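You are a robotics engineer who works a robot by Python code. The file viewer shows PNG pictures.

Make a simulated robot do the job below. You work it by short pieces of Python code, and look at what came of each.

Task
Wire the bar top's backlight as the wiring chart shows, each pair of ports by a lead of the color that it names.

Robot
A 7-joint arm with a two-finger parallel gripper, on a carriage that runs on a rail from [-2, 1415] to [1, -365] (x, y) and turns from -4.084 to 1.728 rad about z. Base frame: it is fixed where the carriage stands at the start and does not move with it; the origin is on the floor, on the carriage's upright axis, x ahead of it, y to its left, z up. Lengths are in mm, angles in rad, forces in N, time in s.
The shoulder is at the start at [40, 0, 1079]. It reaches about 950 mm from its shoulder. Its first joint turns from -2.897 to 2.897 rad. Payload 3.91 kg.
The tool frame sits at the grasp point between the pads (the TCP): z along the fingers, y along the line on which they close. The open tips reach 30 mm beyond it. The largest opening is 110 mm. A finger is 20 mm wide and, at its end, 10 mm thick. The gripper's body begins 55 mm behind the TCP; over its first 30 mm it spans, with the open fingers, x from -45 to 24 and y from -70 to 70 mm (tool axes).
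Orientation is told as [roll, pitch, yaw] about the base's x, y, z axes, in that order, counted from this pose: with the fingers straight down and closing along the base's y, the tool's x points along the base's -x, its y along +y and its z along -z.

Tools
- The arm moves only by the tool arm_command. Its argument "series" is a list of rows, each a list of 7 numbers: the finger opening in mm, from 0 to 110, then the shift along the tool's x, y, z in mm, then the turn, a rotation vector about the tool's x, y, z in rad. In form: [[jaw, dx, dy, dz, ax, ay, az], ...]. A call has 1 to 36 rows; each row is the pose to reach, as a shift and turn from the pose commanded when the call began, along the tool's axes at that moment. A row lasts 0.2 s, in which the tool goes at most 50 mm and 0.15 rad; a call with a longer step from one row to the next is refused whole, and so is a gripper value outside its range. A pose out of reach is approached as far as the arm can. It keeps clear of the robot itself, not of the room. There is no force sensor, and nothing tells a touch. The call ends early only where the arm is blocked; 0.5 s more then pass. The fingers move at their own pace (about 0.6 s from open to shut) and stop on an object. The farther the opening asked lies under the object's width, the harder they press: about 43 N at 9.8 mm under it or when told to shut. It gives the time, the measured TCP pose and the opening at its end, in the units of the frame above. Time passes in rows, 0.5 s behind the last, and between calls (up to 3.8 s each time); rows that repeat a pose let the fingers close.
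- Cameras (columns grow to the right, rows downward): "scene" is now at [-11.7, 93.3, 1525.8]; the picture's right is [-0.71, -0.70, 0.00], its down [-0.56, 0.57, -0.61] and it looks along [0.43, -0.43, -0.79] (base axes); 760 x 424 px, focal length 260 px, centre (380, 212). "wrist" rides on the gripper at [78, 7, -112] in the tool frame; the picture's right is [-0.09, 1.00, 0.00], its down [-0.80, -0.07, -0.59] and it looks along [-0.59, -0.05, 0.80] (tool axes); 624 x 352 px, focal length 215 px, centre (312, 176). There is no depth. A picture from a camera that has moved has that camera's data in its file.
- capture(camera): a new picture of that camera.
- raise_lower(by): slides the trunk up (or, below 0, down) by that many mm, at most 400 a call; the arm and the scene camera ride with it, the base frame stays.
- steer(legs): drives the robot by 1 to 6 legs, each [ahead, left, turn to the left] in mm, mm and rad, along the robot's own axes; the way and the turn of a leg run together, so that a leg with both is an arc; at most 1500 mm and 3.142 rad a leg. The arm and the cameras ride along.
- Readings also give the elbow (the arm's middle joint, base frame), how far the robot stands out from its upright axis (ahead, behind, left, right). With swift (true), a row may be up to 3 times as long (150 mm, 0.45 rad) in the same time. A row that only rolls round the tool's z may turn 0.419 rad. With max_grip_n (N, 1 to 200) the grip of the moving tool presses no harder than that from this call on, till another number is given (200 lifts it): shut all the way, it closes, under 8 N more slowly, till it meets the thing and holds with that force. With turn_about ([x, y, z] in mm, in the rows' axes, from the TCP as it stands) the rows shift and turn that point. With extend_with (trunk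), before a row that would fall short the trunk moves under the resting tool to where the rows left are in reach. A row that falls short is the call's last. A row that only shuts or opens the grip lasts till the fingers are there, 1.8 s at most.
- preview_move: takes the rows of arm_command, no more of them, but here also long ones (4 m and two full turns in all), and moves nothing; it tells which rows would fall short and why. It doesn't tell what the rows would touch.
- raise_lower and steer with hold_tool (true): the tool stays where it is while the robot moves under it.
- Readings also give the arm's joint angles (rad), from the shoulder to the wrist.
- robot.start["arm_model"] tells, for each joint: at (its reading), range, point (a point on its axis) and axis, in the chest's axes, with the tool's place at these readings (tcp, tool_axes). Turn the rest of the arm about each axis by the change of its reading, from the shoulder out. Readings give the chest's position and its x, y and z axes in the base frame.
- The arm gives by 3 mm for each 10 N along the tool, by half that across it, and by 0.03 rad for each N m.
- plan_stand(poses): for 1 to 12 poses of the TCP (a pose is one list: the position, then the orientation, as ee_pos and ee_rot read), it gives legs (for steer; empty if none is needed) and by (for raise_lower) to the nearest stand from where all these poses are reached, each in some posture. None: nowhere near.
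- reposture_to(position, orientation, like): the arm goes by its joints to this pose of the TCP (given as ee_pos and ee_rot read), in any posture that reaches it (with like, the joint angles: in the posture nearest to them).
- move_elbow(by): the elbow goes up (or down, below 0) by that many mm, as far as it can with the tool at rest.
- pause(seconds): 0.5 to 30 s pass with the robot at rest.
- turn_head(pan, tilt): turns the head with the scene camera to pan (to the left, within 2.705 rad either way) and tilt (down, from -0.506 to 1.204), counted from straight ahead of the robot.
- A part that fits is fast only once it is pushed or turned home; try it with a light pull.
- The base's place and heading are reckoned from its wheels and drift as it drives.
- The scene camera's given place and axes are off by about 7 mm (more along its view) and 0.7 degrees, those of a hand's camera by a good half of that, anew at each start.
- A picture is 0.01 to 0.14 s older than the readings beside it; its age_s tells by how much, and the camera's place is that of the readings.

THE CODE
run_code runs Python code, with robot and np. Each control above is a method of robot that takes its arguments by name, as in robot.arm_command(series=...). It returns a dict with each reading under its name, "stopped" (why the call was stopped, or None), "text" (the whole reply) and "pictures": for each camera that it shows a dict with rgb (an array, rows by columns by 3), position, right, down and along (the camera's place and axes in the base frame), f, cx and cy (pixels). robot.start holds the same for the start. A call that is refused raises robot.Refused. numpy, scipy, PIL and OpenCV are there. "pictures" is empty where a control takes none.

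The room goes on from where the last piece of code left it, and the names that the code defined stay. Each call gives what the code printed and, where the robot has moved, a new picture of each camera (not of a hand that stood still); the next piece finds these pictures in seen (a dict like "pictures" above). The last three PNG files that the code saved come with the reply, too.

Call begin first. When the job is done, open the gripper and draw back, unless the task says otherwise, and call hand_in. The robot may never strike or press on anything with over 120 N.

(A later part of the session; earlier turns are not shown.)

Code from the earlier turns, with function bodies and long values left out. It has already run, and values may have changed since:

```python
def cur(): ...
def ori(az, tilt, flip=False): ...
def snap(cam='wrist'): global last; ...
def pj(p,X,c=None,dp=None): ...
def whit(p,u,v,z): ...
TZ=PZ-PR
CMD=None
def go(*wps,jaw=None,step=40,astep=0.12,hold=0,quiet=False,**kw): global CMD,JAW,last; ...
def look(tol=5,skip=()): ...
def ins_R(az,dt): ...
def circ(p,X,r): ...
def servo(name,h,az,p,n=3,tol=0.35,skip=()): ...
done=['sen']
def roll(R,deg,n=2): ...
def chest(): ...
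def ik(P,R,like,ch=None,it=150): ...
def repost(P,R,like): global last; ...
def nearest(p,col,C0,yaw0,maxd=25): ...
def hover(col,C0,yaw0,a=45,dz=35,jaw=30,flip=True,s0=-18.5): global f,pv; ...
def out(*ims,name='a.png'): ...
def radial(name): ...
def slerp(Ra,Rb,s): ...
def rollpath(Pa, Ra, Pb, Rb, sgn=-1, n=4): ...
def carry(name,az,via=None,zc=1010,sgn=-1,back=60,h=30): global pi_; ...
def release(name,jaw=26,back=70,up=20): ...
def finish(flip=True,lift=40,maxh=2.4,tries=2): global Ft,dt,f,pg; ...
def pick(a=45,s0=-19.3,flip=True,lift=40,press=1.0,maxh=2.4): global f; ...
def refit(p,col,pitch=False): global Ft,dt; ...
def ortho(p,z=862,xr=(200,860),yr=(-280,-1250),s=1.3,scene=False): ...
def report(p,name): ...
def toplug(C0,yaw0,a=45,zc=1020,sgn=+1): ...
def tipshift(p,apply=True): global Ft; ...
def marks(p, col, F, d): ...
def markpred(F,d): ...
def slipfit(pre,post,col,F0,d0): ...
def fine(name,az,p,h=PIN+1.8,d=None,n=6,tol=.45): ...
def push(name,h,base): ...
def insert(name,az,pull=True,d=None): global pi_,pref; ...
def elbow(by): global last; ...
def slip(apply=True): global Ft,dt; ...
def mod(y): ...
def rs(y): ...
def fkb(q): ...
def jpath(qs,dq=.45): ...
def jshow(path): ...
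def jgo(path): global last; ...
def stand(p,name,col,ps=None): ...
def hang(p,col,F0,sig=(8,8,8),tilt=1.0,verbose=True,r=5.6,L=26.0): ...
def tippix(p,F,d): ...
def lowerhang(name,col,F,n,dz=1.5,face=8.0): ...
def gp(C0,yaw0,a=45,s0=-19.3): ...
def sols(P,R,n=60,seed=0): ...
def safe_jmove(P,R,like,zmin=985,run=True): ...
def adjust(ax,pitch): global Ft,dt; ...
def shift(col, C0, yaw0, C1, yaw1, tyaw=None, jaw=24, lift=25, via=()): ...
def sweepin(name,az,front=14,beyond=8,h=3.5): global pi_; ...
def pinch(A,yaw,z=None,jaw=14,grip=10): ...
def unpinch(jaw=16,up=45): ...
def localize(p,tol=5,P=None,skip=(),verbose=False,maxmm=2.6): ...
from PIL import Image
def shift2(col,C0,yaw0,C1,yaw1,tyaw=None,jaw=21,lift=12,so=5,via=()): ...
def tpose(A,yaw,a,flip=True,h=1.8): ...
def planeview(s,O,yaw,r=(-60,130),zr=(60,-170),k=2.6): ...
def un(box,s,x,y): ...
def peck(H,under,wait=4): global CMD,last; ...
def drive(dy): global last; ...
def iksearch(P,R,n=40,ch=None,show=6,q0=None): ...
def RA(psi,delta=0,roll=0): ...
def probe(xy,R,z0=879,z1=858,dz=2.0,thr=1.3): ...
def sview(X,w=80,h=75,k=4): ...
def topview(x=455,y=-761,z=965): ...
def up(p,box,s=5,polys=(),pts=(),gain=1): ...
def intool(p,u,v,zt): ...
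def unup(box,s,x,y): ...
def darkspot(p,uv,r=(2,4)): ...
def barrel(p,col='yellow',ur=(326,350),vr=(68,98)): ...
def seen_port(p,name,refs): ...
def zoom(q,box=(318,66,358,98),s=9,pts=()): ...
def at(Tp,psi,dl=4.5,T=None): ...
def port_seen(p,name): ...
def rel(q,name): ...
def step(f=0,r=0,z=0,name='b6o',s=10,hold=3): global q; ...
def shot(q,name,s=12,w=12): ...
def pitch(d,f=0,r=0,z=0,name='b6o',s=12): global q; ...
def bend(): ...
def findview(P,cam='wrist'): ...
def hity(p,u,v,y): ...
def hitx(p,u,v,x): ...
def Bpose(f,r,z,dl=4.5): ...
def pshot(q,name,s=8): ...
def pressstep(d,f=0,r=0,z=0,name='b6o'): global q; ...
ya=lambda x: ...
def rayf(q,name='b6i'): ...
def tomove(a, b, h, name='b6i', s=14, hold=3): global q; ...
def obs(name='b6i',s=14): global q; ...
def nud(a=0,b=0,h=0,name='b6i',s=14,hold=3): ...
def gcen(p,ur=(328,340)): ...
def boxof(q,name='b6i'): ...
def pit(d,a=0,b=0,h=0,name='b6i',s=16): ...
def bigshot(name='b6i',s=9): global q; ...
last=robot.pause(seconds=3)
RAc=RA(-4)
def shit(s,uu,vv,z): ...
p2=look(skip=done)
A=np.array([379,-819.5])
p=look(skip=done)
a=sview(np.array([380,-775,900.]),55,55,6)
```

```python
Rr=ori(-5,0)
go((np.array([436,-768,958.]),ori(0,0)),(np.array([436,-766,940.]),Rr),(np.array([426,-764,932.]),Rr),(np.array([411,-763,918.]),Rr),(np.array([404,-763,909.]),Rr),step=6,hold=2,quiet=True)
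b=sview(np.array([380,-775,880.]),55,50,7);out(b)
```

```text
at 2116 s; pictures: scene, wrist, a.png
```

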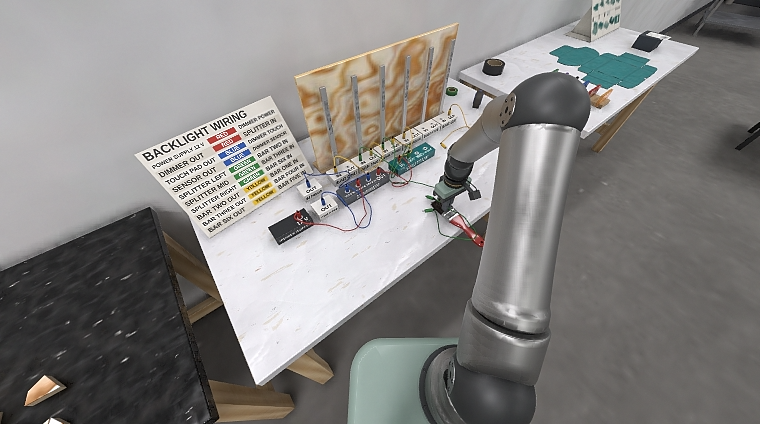

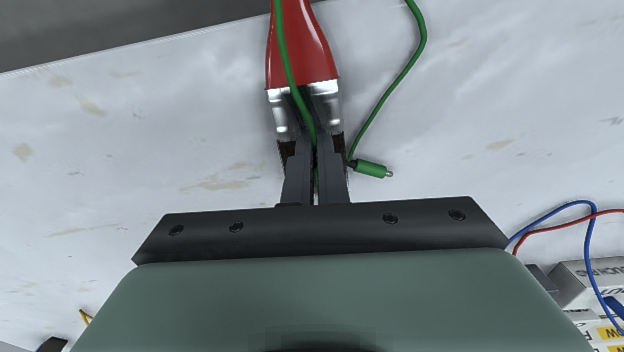

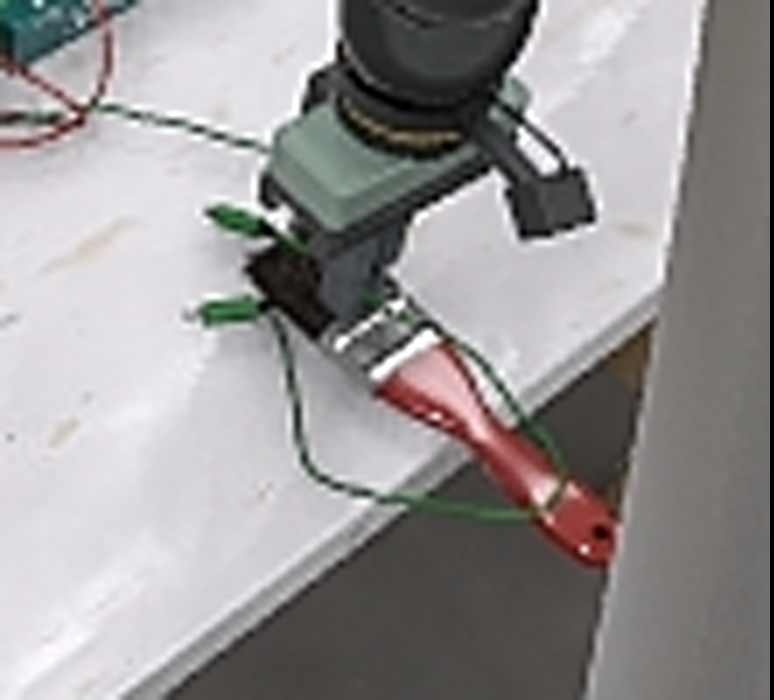

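```python
go((np.array([404,-760,913.]),ori(-11,0)),(np.array([404,-760,909.]),ori(-11,0)),step=4,astep=.04,hold=2,quiet=True)
def letgo():
    global p,p2
    go(CMD,jaw=12,hold=2,max_grip_n=200,quiet=True)
    go((CMD[0]+[0,0,40],CMD[1]),step=10,quiet=True)
    p=topview(470,-765,950);p=look(skip=done);a=ortho(p,z=870,xr=(420,520),yr=(-710,-830),s=6)
    p2=topview(335,-755,1010);p2=look(skip=done)
    out(ortho(p2,z=872,xr=(220,520),yr=(-640,-850),s=3),a)
letgo()
```

```text
at 2124 s; pictures: scene, wrist, a.png
```

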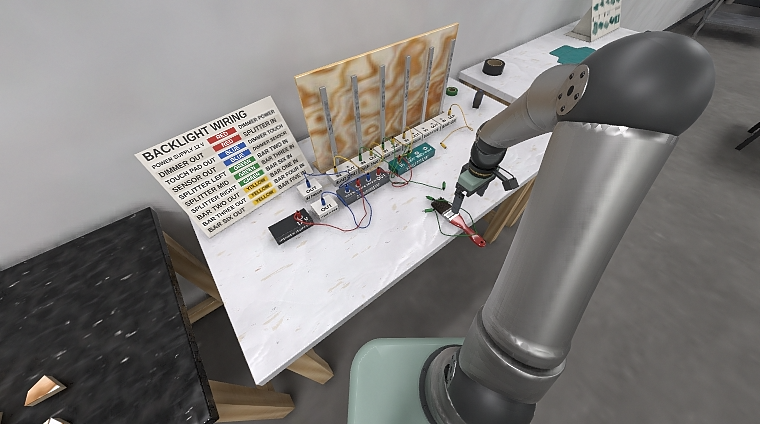

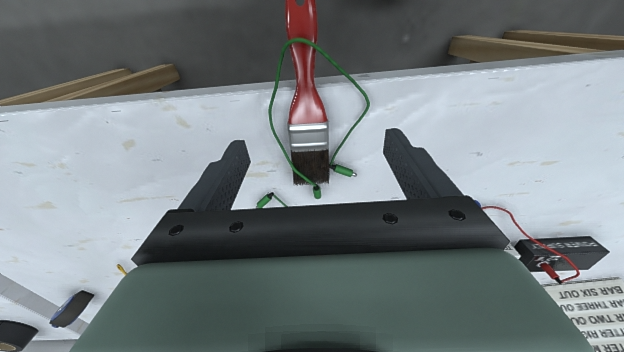

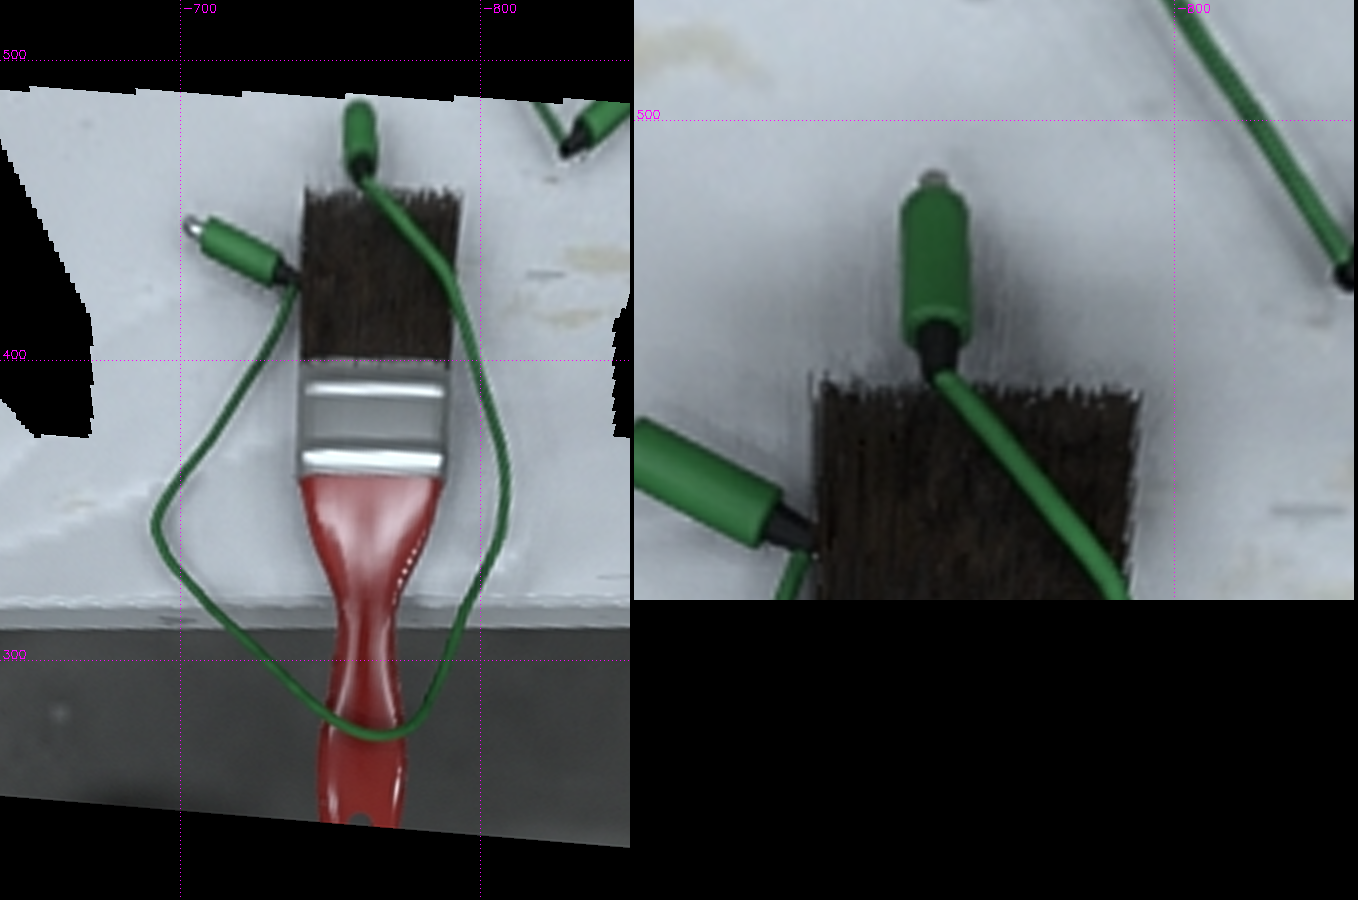

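```python
im=shift2('green',np.array([437,-720.]),62,np.array([455,-645.]),50,lift=20)
p2=topview(335,-745,1010);p2=look(skip=done)
out(ortho(p2,z=872,xr=(220,520),yr=(-620,-850),s=3))
```

```text
plug green [ 440.8 -719.   864.4   62.3   -0. ] rms 0.15 n 80
gap 10.3
pos [457.8, -640.7, 952.6] err [0.2 0.8 0.5] [0.004 0.    0.001] gap 20.6 q [ 0.15  0.63  0.35  1.9  -0.32  0.68 -1.13]
[([480.4, -761.1], 8.3), ([454.5, -646.0], 45.6)]
at 2136 s; pictures: scene, wrist, a.png
```

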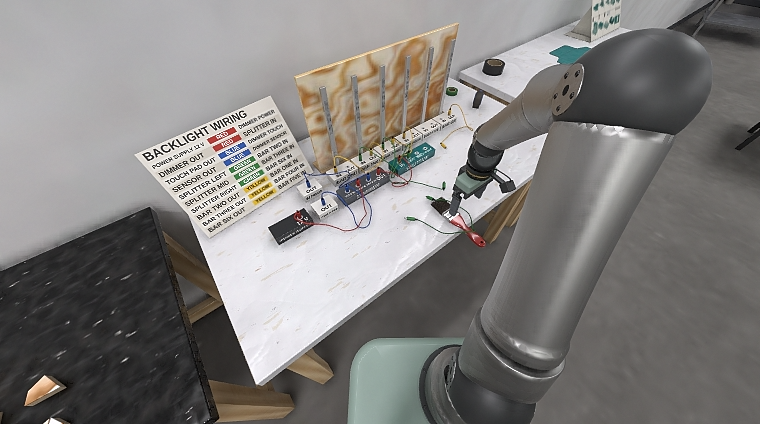

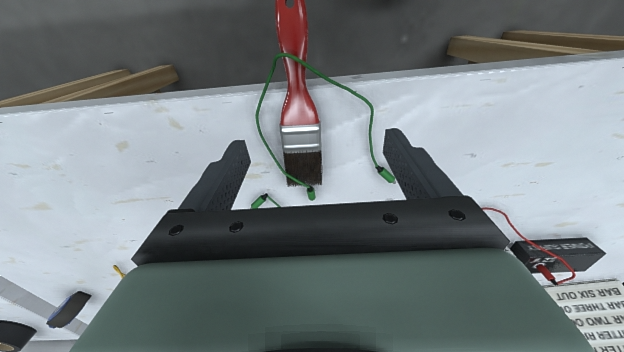

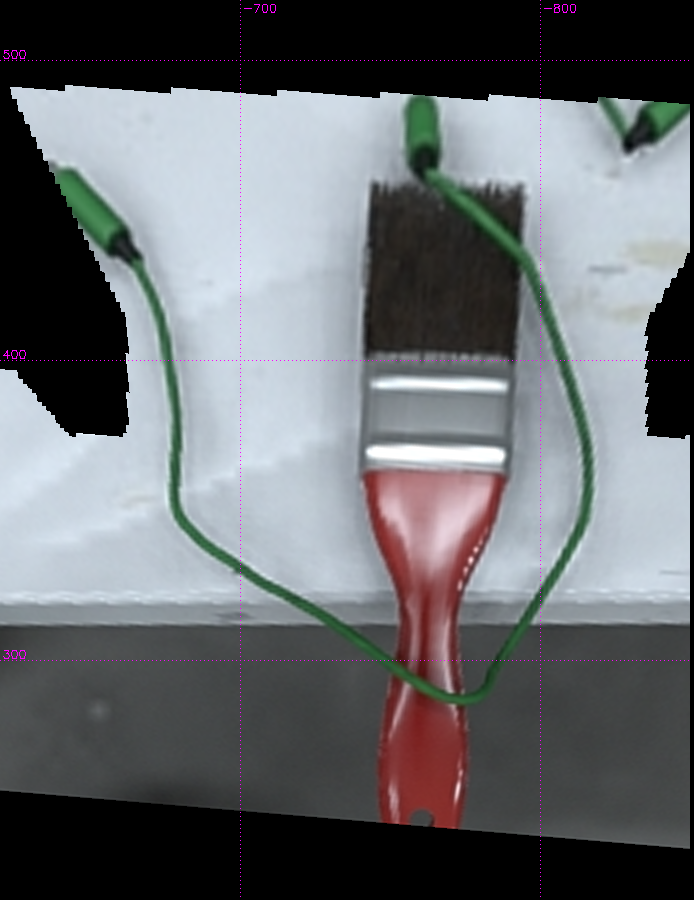

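```python
psi=-1.8;RAc=RA(psi);Tg=np.array([311,-763.3,870.5])-RAc[:,2]*30
go(([340,-760,1050.],ori(0,0)),jaw=60,step=25,quiet=True)
pre=Tg+[-60,-60,140];S=iksearch(pre,RAc,n=16,show=2,q0=np.array([1.1,1.0,0.3,2.1,-1.6,-1.1,-1.7]))
safe_jmove(pre,RAc,S[0],zmin=985)
B=Tg-RAc[:,2]*90
wps=[(B+[0,-30,90],RAc),(B,RAc)];go(*wps,step=20,hold=2)
p=snap();out(up(p,(232,40,392,230),5,pts=[pj(p,[231,-760,868]),pj(p,[457,-769,868])]))
```

```text
[ 1.24  0.88  0.32  2.09 -1.7  -1.35 -1.34] margin 0.48 elbow [ -54. -698. 1346.] wrist [  16. -816. 1011.]
[ 1.46  0.97  0.58  2.09 -1.82 -1.15 -1.3 ] margin 0.48 elbow [-120. -689. 1321.] wrist [  16. -816. 1011.]
to [ 1.24  0.88  0.32  2.09 -1.7  -1.35 -1.34] ik err 0.0 hand box [ 221. -917.  986.] [ 332. -788. 1045.]
q [1.229, 0.873, 0.305, 2.089, -1.696, -1.36, -1.344] elbow [-55.2, -692.6, 1344.7] chest [0.1, -369.0, 1129.5]
pos [192.2, -761.1, 870.5] err [ 1.1 -1.6  0. ] [0.001 0.001 0.001] gap 59.2 q [ 1.27  1.22  0.22  2.06 -1.79 -1.34 -1.65]
at 2146 s; pictures: scene, wrist, a.png
```

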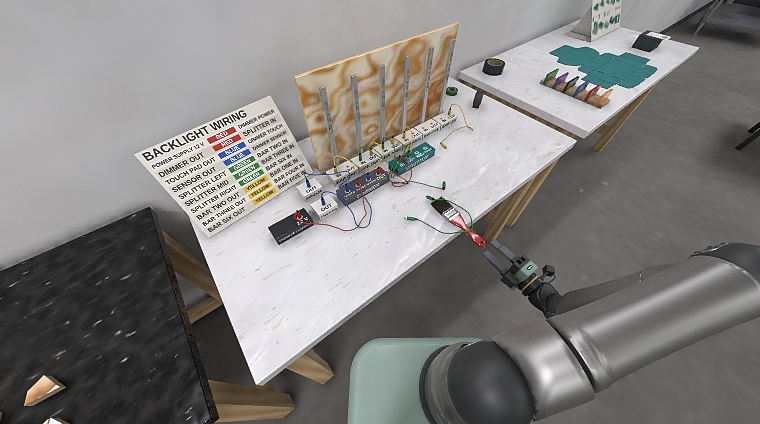

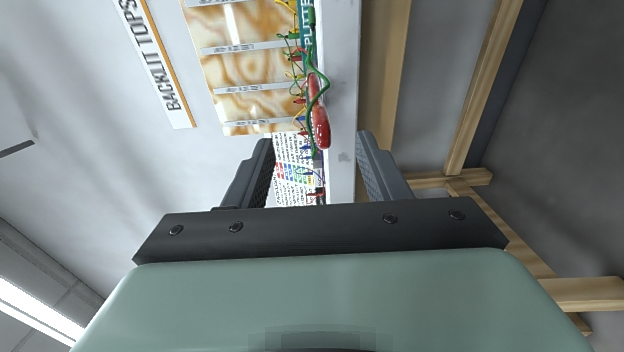

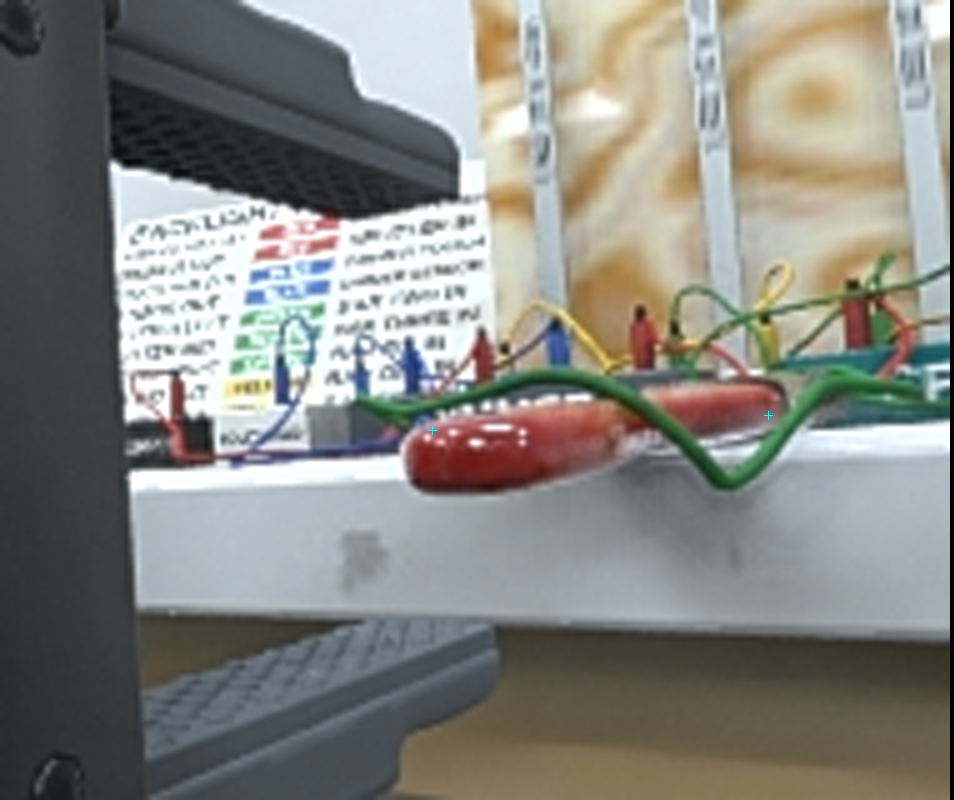

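```python
Tg[2]=867.6;o=CMD[0]-cur()[0]
go((Tg+o-RAc[:,2]*40,RAc),(Tg+o,RAc),jaw=56,step=12,hold=2);p1=snap()
go(CMD,jaw=0,hold=8,max_grip_n=6);p2=snap()
go(CMD,jaw=0,hold=4,max_grip_n=200);p3=snap()
Image.fromarray(np.vstack([up(q,(280,0,350,215),5,gain=1.2) for q in (p1,p2,p3)])).save('a.png')
out(sview(np.array([400,-775,880.]),50,45,8),name='b.png')
```

```text
pos [280.7, -762.4, 868.3] err [ 0.8 -1.6  0.7] [0.001 0.001 0.001] gap 55.5 q [ 1.14  1.26  0.34  2.05 -1.61 -1.24 -1.7 ]
pos [280.6, -762.3, 868.6] err [ 0.7 -1.5  1. ] [ 0.001 -0.004 -0.   ] gap 17.0 q [ 1.14  1.26  0.34  2.05 -1.61 -1.25 -1.7 ]
pos [279.9, -763.9, 867.6] err [ 0.  -3.1  0. ] [-0.001 -0.022 -0.   ] gap 14.4 q [ 1.15  1.27  0.34  2.04 -1.62 -1.26 -1.7 ]
at 2156 s; pictures: scene, wrist, a.png, b.png
```

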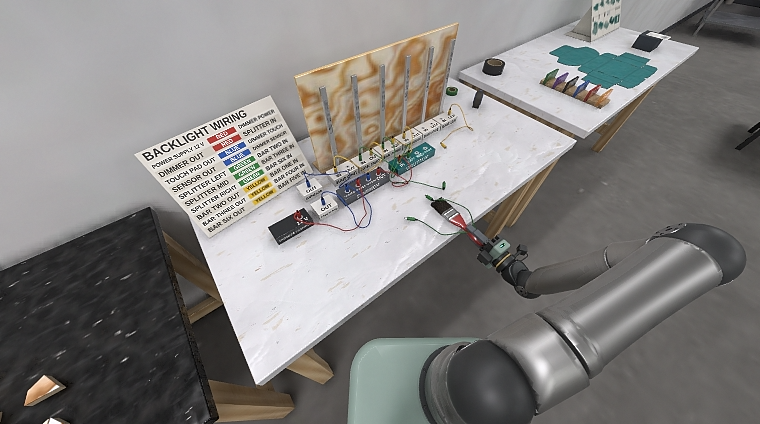

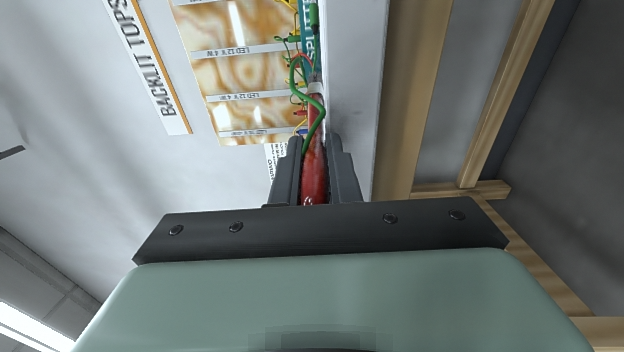

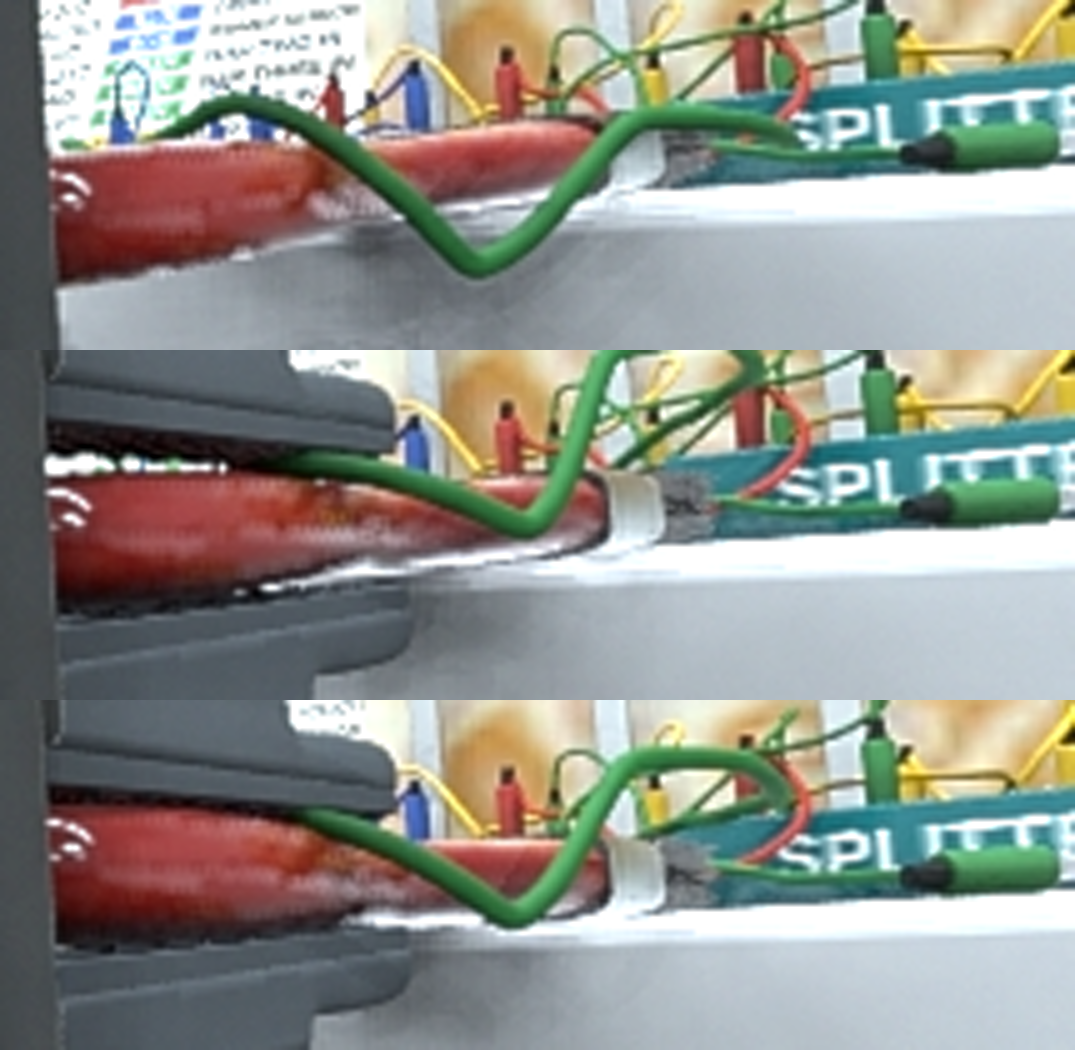

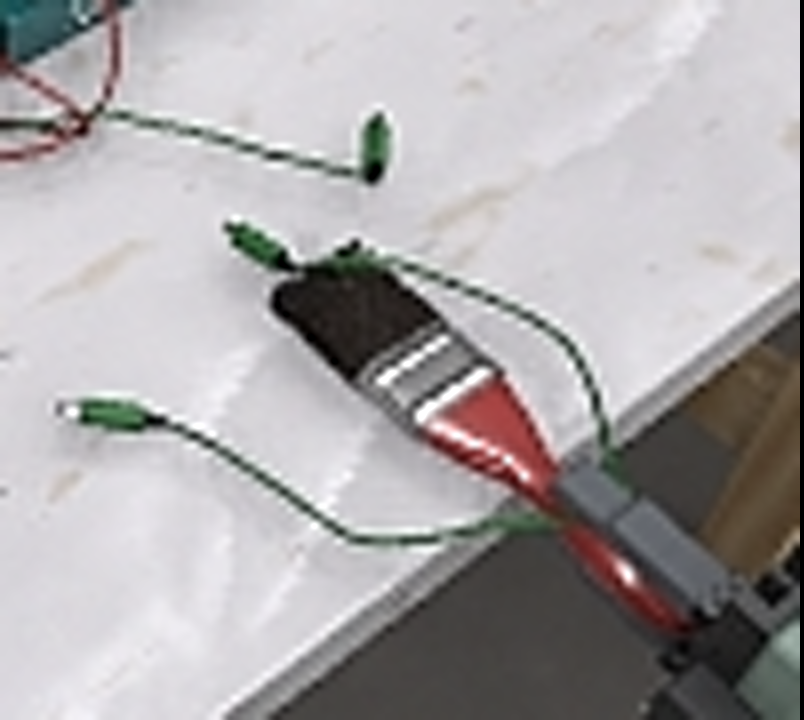

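```python
P=CMD[0].copy();ims=[];sv=[]
for dz in (20,50):
    go((P+[-1,0,dz],RAc),step=4,hold=6,quiet=True);q=snap();ims.append(up(q,(275,30,365,160),5,gain=1.2));sv.append(sview(np.array([430,-775,860.+dz]),30,25,9))
print(last['finger_gap'])
Image.fromarray(np.vstack([np.hstack([a,b]) for a,b in zip(ims,sv)])).save('a.png')
```

```text
14.5
at 2162 s; pictures: scene, wrist, a.png
```

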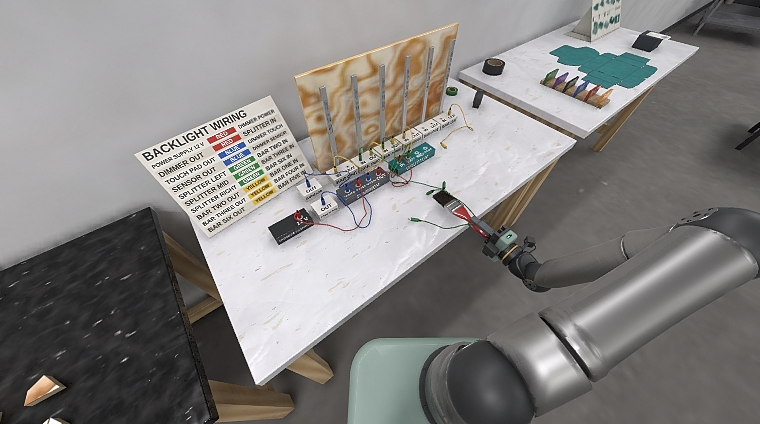

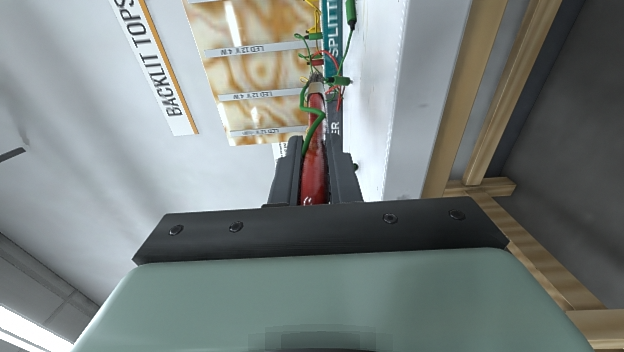

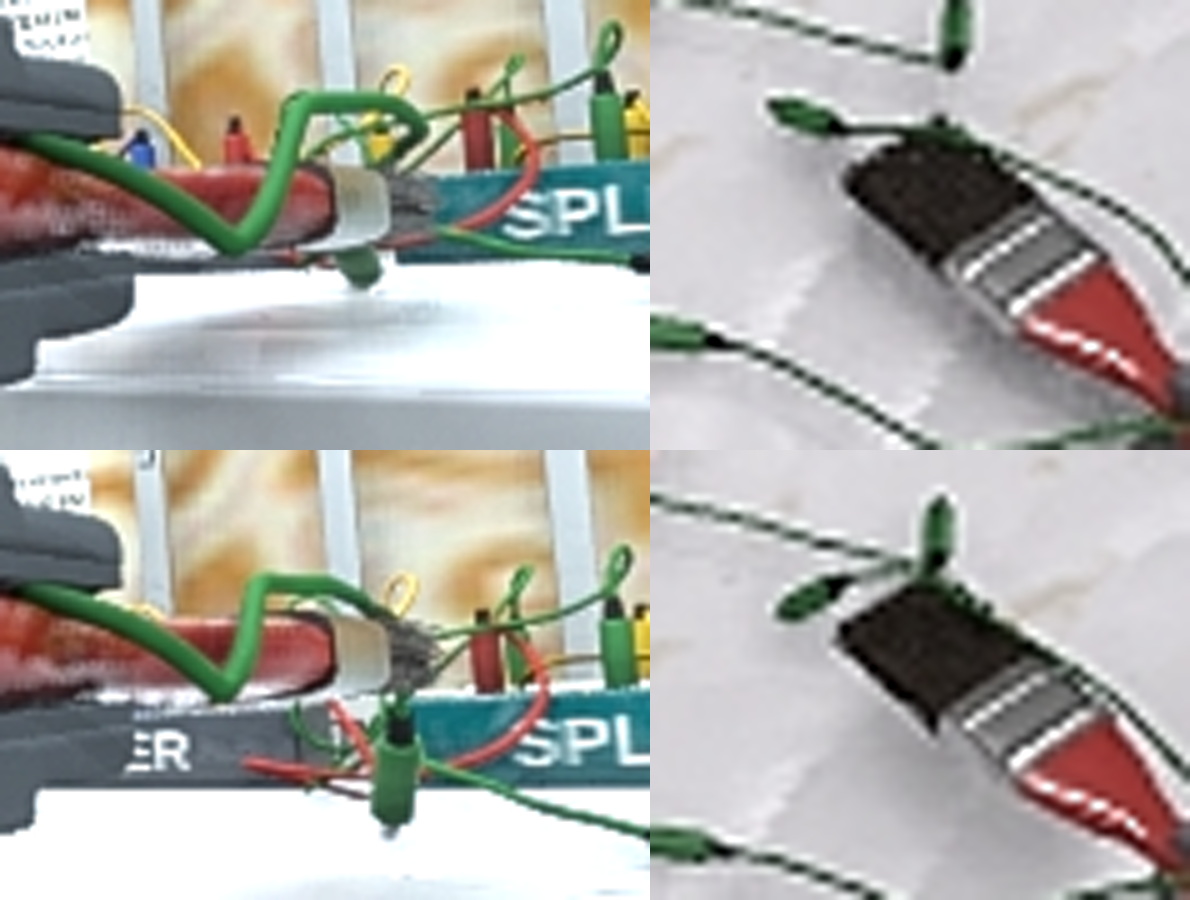

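```python
go((P+[-1,0,20],RAc),(P+[0,0,1],RAc),step=4,hold=2,quiet=True)
go(CMD,jaw=20,hold=2,quiet=True);go(CMD,jaw=56,hold=3,quiet=True);p3=snap();out(up(p3,(280,0,350,215),5,gain=1.2),name='b.png')
go((CMD[0]-RAc[:,2]*90,RAc),step=15,quiet=True);go((CMD[0]+[0,-40,90],RAc),(CMD[0]+[20,-70,170],RAc),step=25,quiet=True)
safe_jmove(np.array([380,-800,1030.]),ori(0,0),[0.37,0.64,0.15,2.12,-0.24,0.39,-0.82],zmin=1000)
def wide(x=365,y=-745,z=1040,zz=866):
    global p2
    p2=topview(x,y,z);p2=look(skip=done);return ortho(p2,z=zz,xr=(220,540),yr=(-600,-890),s=3)
out(wide())
```

```text
to [ 0.35  0.55  0.19  1.7  -0.13  0.9  -0.77] ik err 0.0 hand box [ 227. -949. 1007.] [ 380. -800. 1035.]
q [0.346, 0.548, 0.183, 1.705, -0.126, 0.897, -0.764] elbow [162.9, -581.7, 1433.9] chest [0.3, -368.2, 1129.5]
at 2179 s; pictures: scene, wrist, b.png, a.png
```

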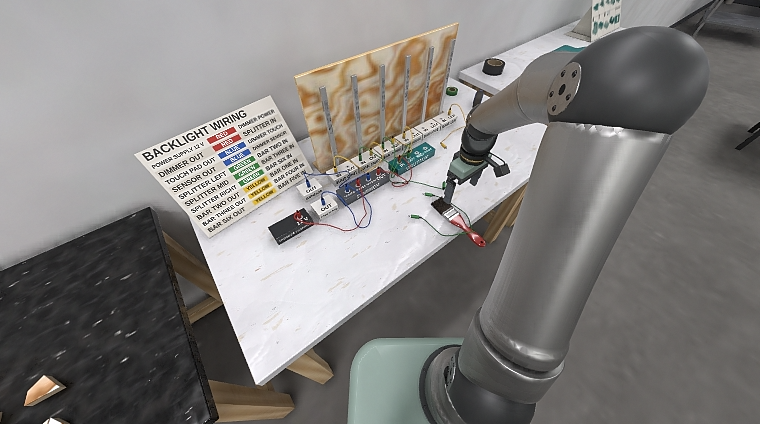

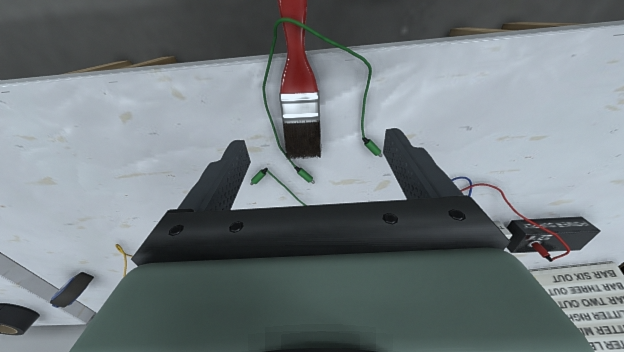

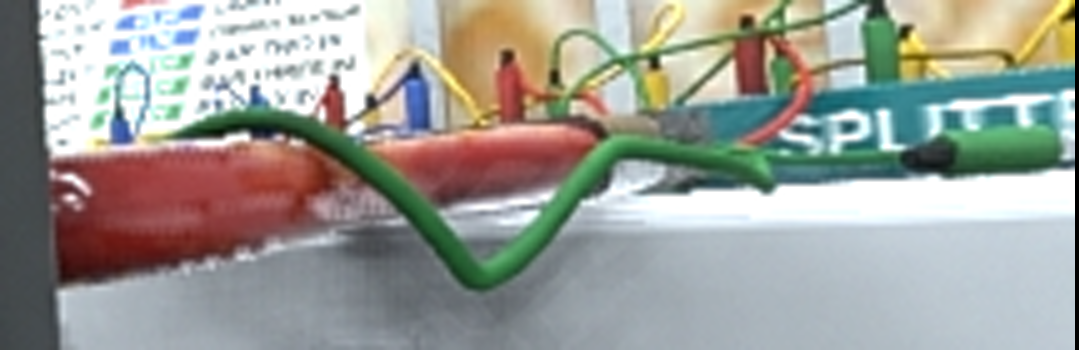

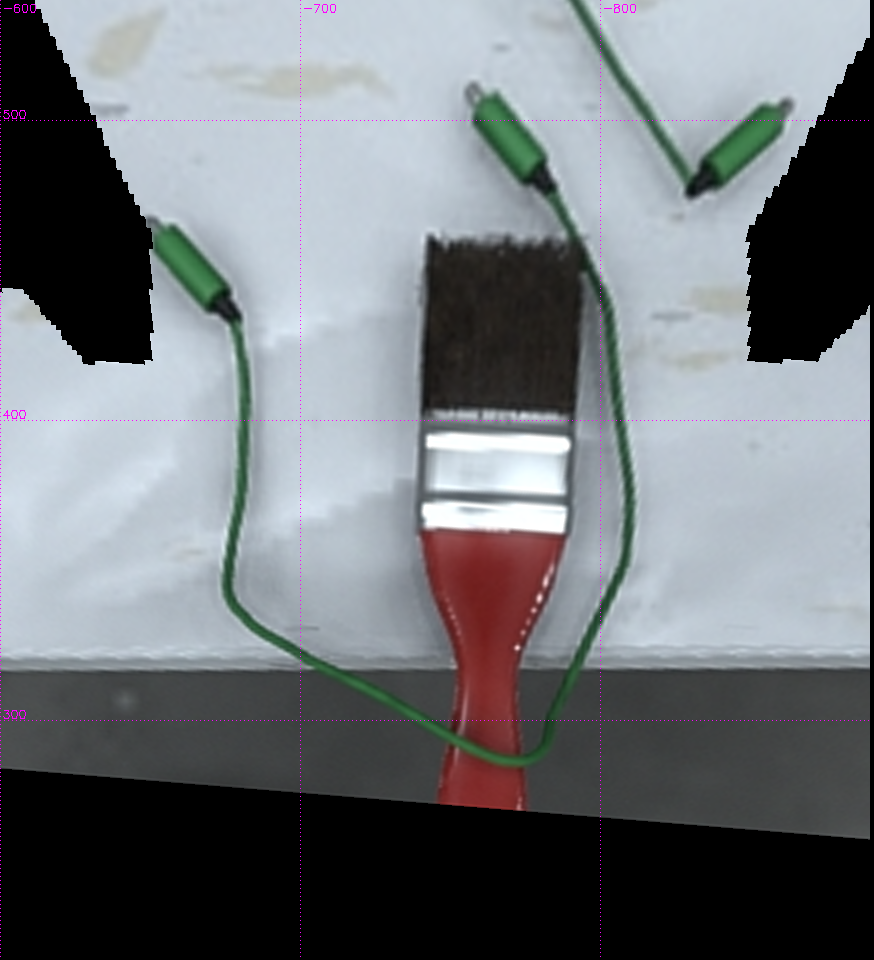

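```python
A=np.array([364,-809.5])
go((np.r_[A,985],ori(3,0)),(np.r_[A,935],ori(3,0)),jaw=13,hold=1,step=30,quiet=True)
p=look(skip=done);a=ortho(p,z=868,xr=(310,450),yr=(-760,-860),s=4)
out(a)
```

```text
at 2180 s; pictures: scene, wrist, a.png
```

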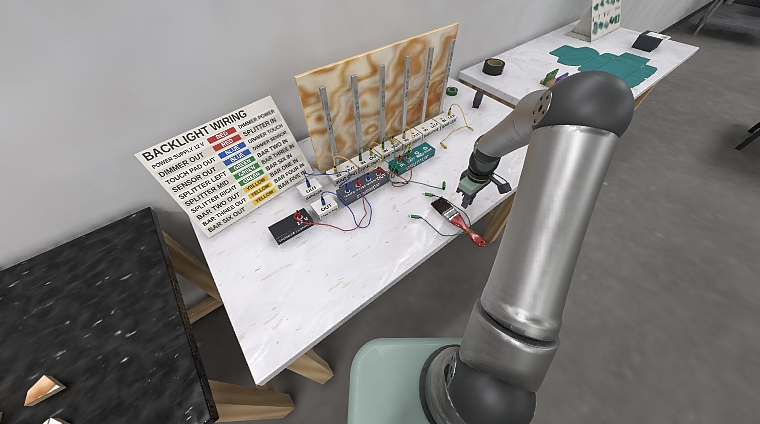

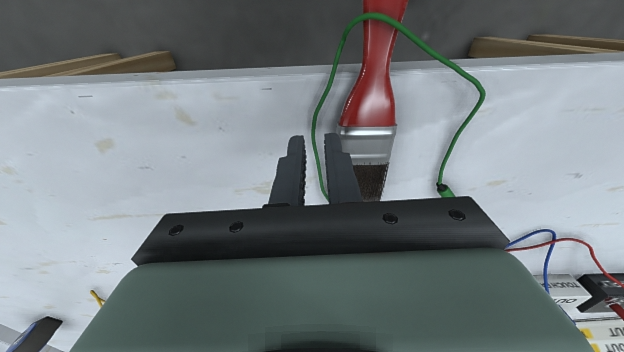

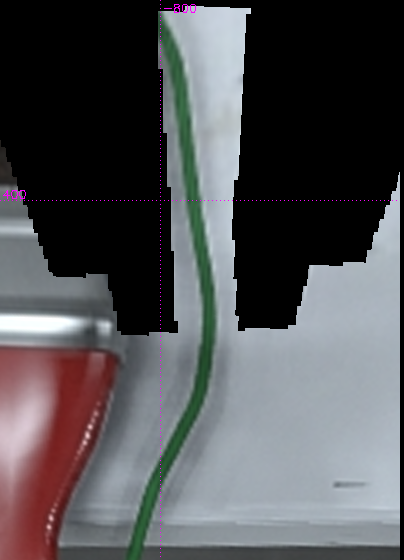

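```python
pinch([364,-811.5],0,z=864,jaw=13,grip=15)
o=CMD[0]-np.array([364,-811.5,894]);o[2]=0
ims=[]
go((np.array([362,-808,930.])+o,ori(0,0)),(np.array([352,-775,930.])+o,ori(-4,0)),step=8,hold=1,quiet=True);ims.append(sview(np.array([390,-765,880.]),50,45,7))
go((np.array([353,-725,918.])+o,ori(-18,0)),step=8,hold=3,quiet=True);ims.append(sview(np.array([390,-765,880.]),50,45,7))
out(*ims)
```

```text
pinch gap 2.6
at 2189 s; pictures: scene, wrist, a.png
```

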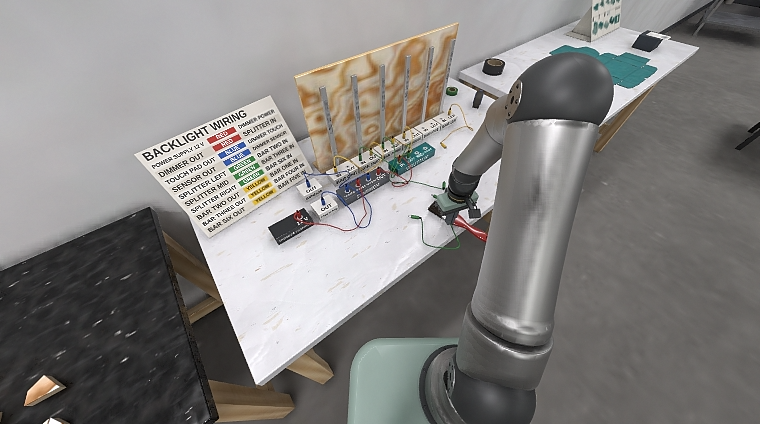

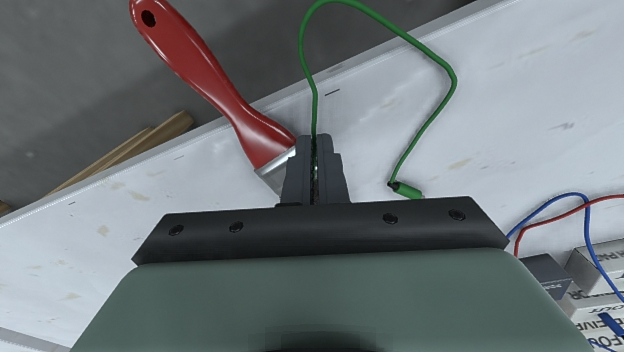

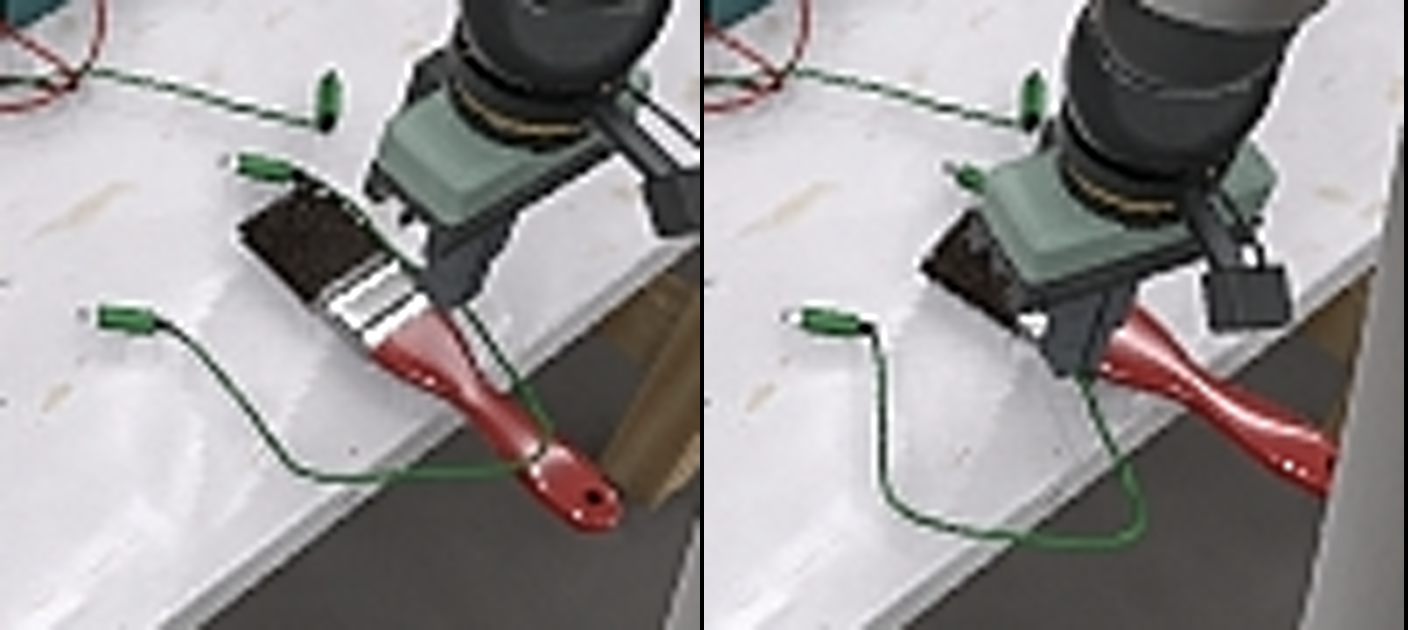

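```python
p=look(skip=done)
for n,(u,v,z) in dict(hole=(148,18,872),neck=(226,112,870),ferR=(256,170,872),ferL=(296,146,872),V=(320,3,880),j=(316,93,888)).items(): print(n,whit(p,u,v,z).round(0))
out(ortho(p,z=870,xr=(200,480),yr=(-620,-870),s=3))
```

```text
hole [ 245. -786.  872.]
neck [ 310. -779.  870.]
ferR [ 364. -785.  872.]
ferL [ 355. -742.  872.]
V [ 278. -690.  880.]
j [ 319. -709.  888.]
Traceback (most recent call last):
  File "code292", line 3, in <module>
    out(ortho(p,z=870,xr=(200,480),yr=(-620,-870),s=3))
        ~~~~~^^^^^^^^^^^^^^^^^^^^^^^^^^^^^^^^^^^^^^^^^
  File "code39", line 9, in ortho
    r=int((xr[1]-x)*s);im[r,::4]=(255,0,255);cv2.putText(im,str(x),(2,r-2),0,.4,(255,0,255))
                       ~~^^^^^^^
IndexError: index 840 is out of bounds for axis 0 with size 840
at 2189 s; pictures: none, as the robot has not moved
```

```python
go((np.array([366,-728,930.])+o,ori(-14,0)),(np.array([366,-750,945.])+o,ori(0,0)),(np.array([358,-768,940.])+o,ori(8,0)),step=8,hold=1,quiet=True);a=sview(np.array([390,-765,880.]),50,45,7)
go((np.array([355,-764,910.])+o,ori(6,0)),step=6,hold=1,quiet=True)
go(CMD,jaw=12,hold=2,max_grip_n=200,quiet=True);go((CMD[0]+[0,0,40],CMD[1]),step=10,quiet=True)
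out(wide(345,-750,1040,870),a)
```

```text
at 2197 s; pictures: scene, wrist, a.png
```

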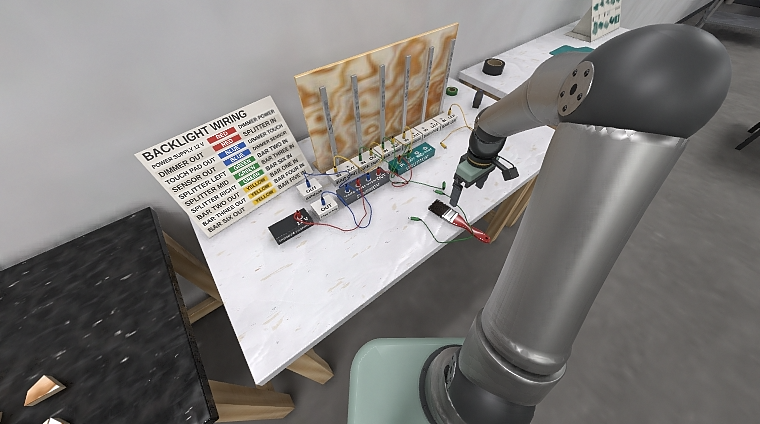

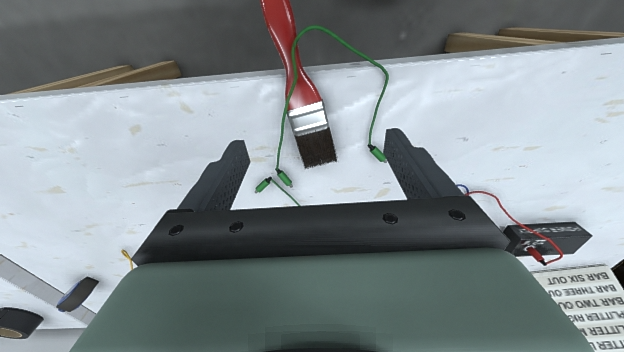

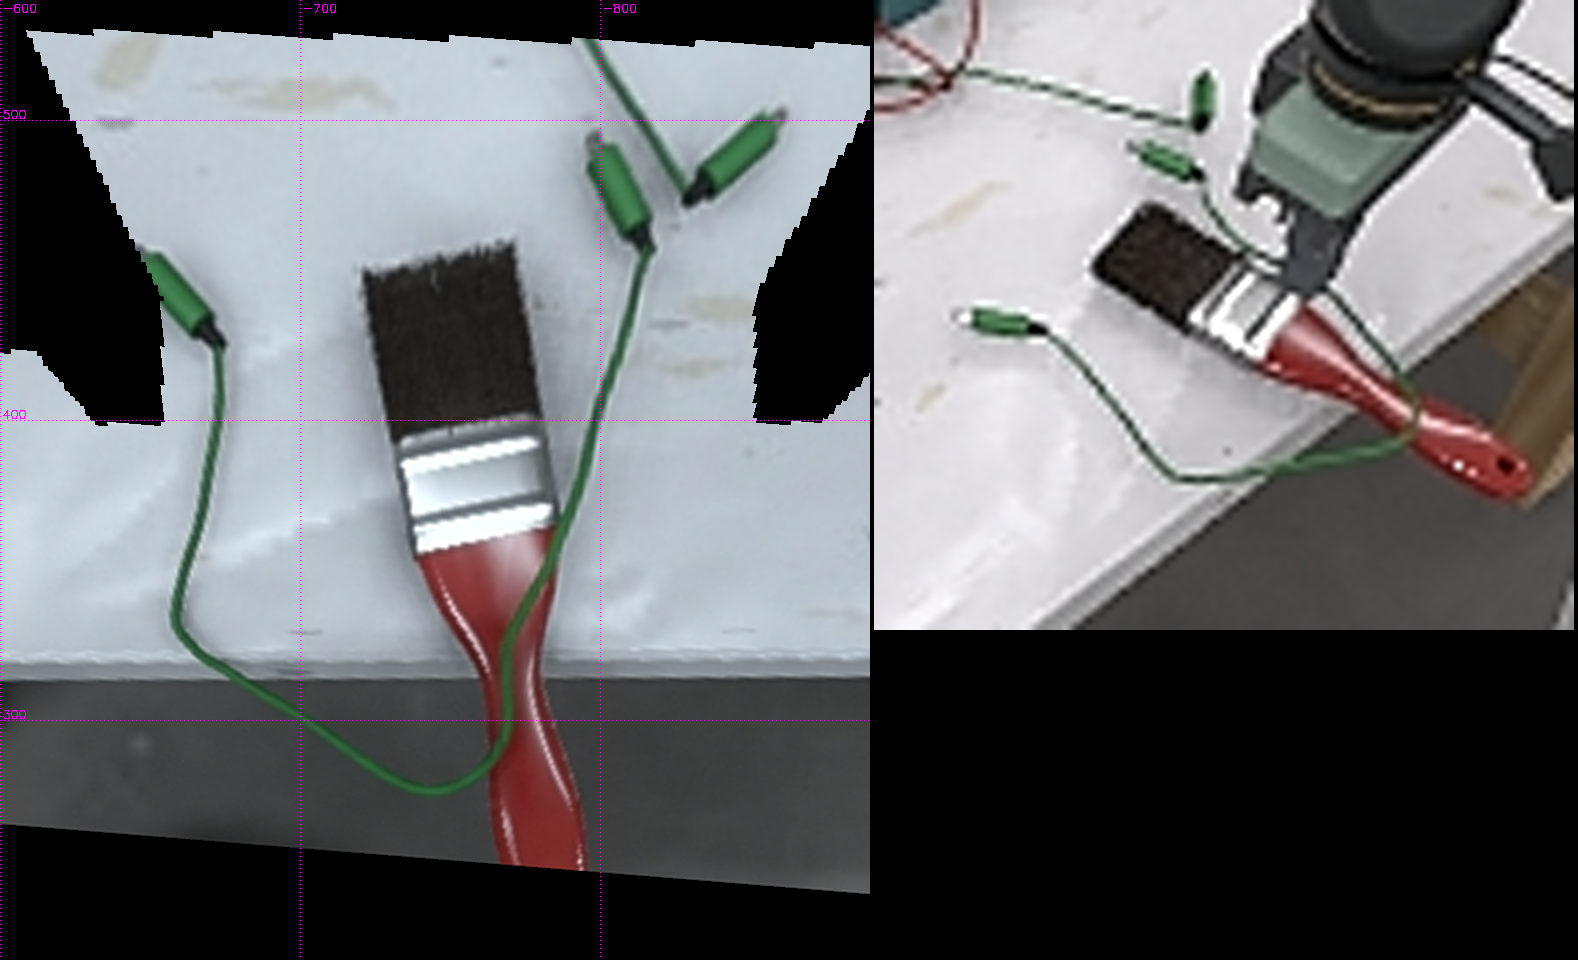

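```python
A=np.array([424,-806.5])
go((np.r_[A,985],ori(-17,0)),(np.r_[A,935],ori(-17,0)),jaw=15,hold=1,step=30,quiet=True)
p=look(skip=done);a=ortho(p,z=864,xr=(370,480),yr=(-760,-860),s=4)
pinch(A,-17,jaw=15,grip=15);o=CMD[0]-np.r_[A,TZ+32.2];o[2]=0
if last['finger_gap']>1.5:
    go((np.array([428,-806,925.])+o,ori(-17,0)),(np.array([438,-780,928.])+o,ori(-6,0)),(np.array([438,-745,925.])+o,ori(8,0)),(np.array([430,-747,912.])+o,ori(8,0)),(np.array([424.5,-748.5,905.])+o,ori(8,0)),step=6,hold=2,quiet=True)
    b=sview(np.array([390,-765,880.]),50,45,7)
out(a,b)
```

```text
pinch gap 3.0
at 2207 s; pictures: scene, wrist, a.png
```

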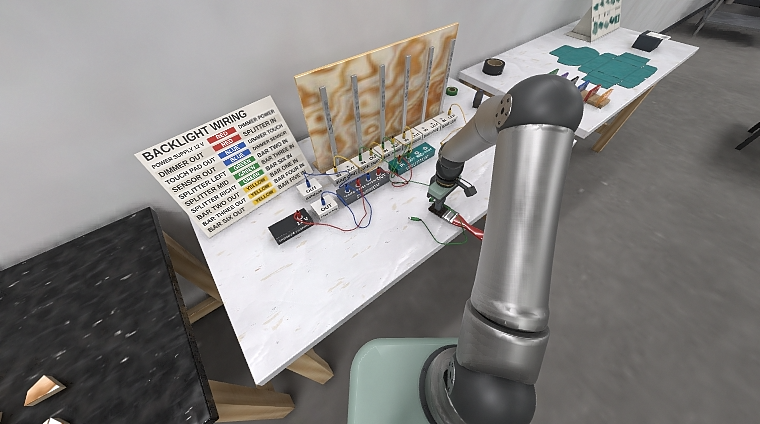

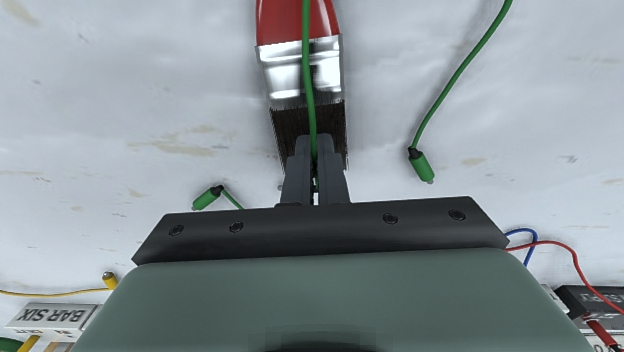

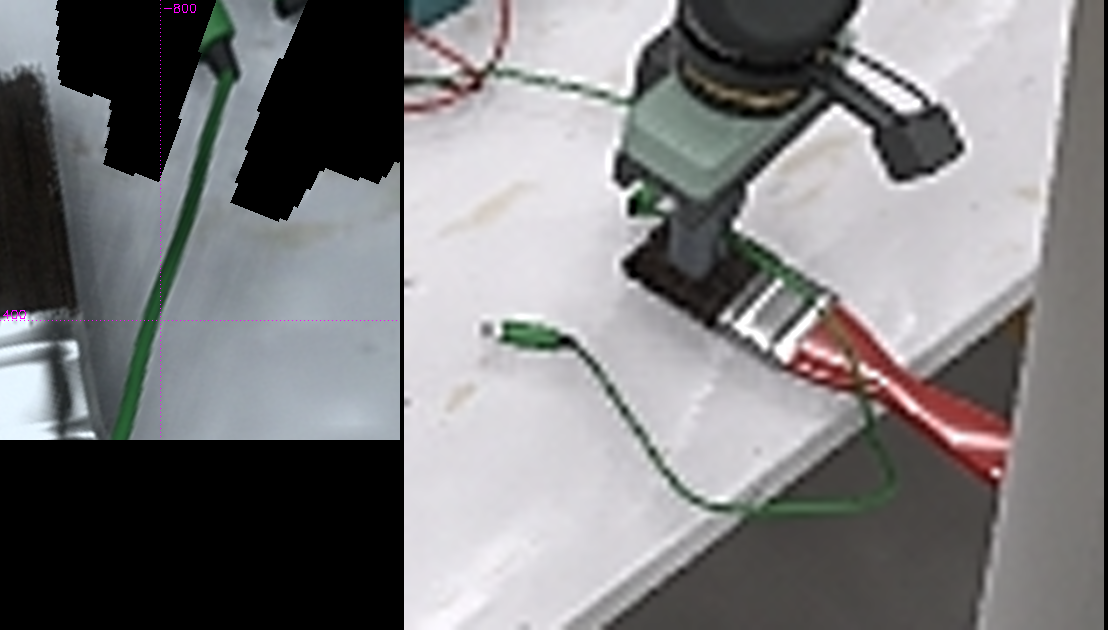

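```python
go(CMD,jaw=12,hold=2,max_grip_n=200,quiet=True);go((CMD[0]+[0,0,40],CMD[1]),step=10,quiet=True)
p=topview(470,-750,950);p=look(skip=done);a=ortho(p,z=870,xr=(420,520),yr=(-700,-810),s=5)
out(wide(345,-750,1040,870),a)
```

```text
at 2216 s; pictures: scene, wrist, a.png
```

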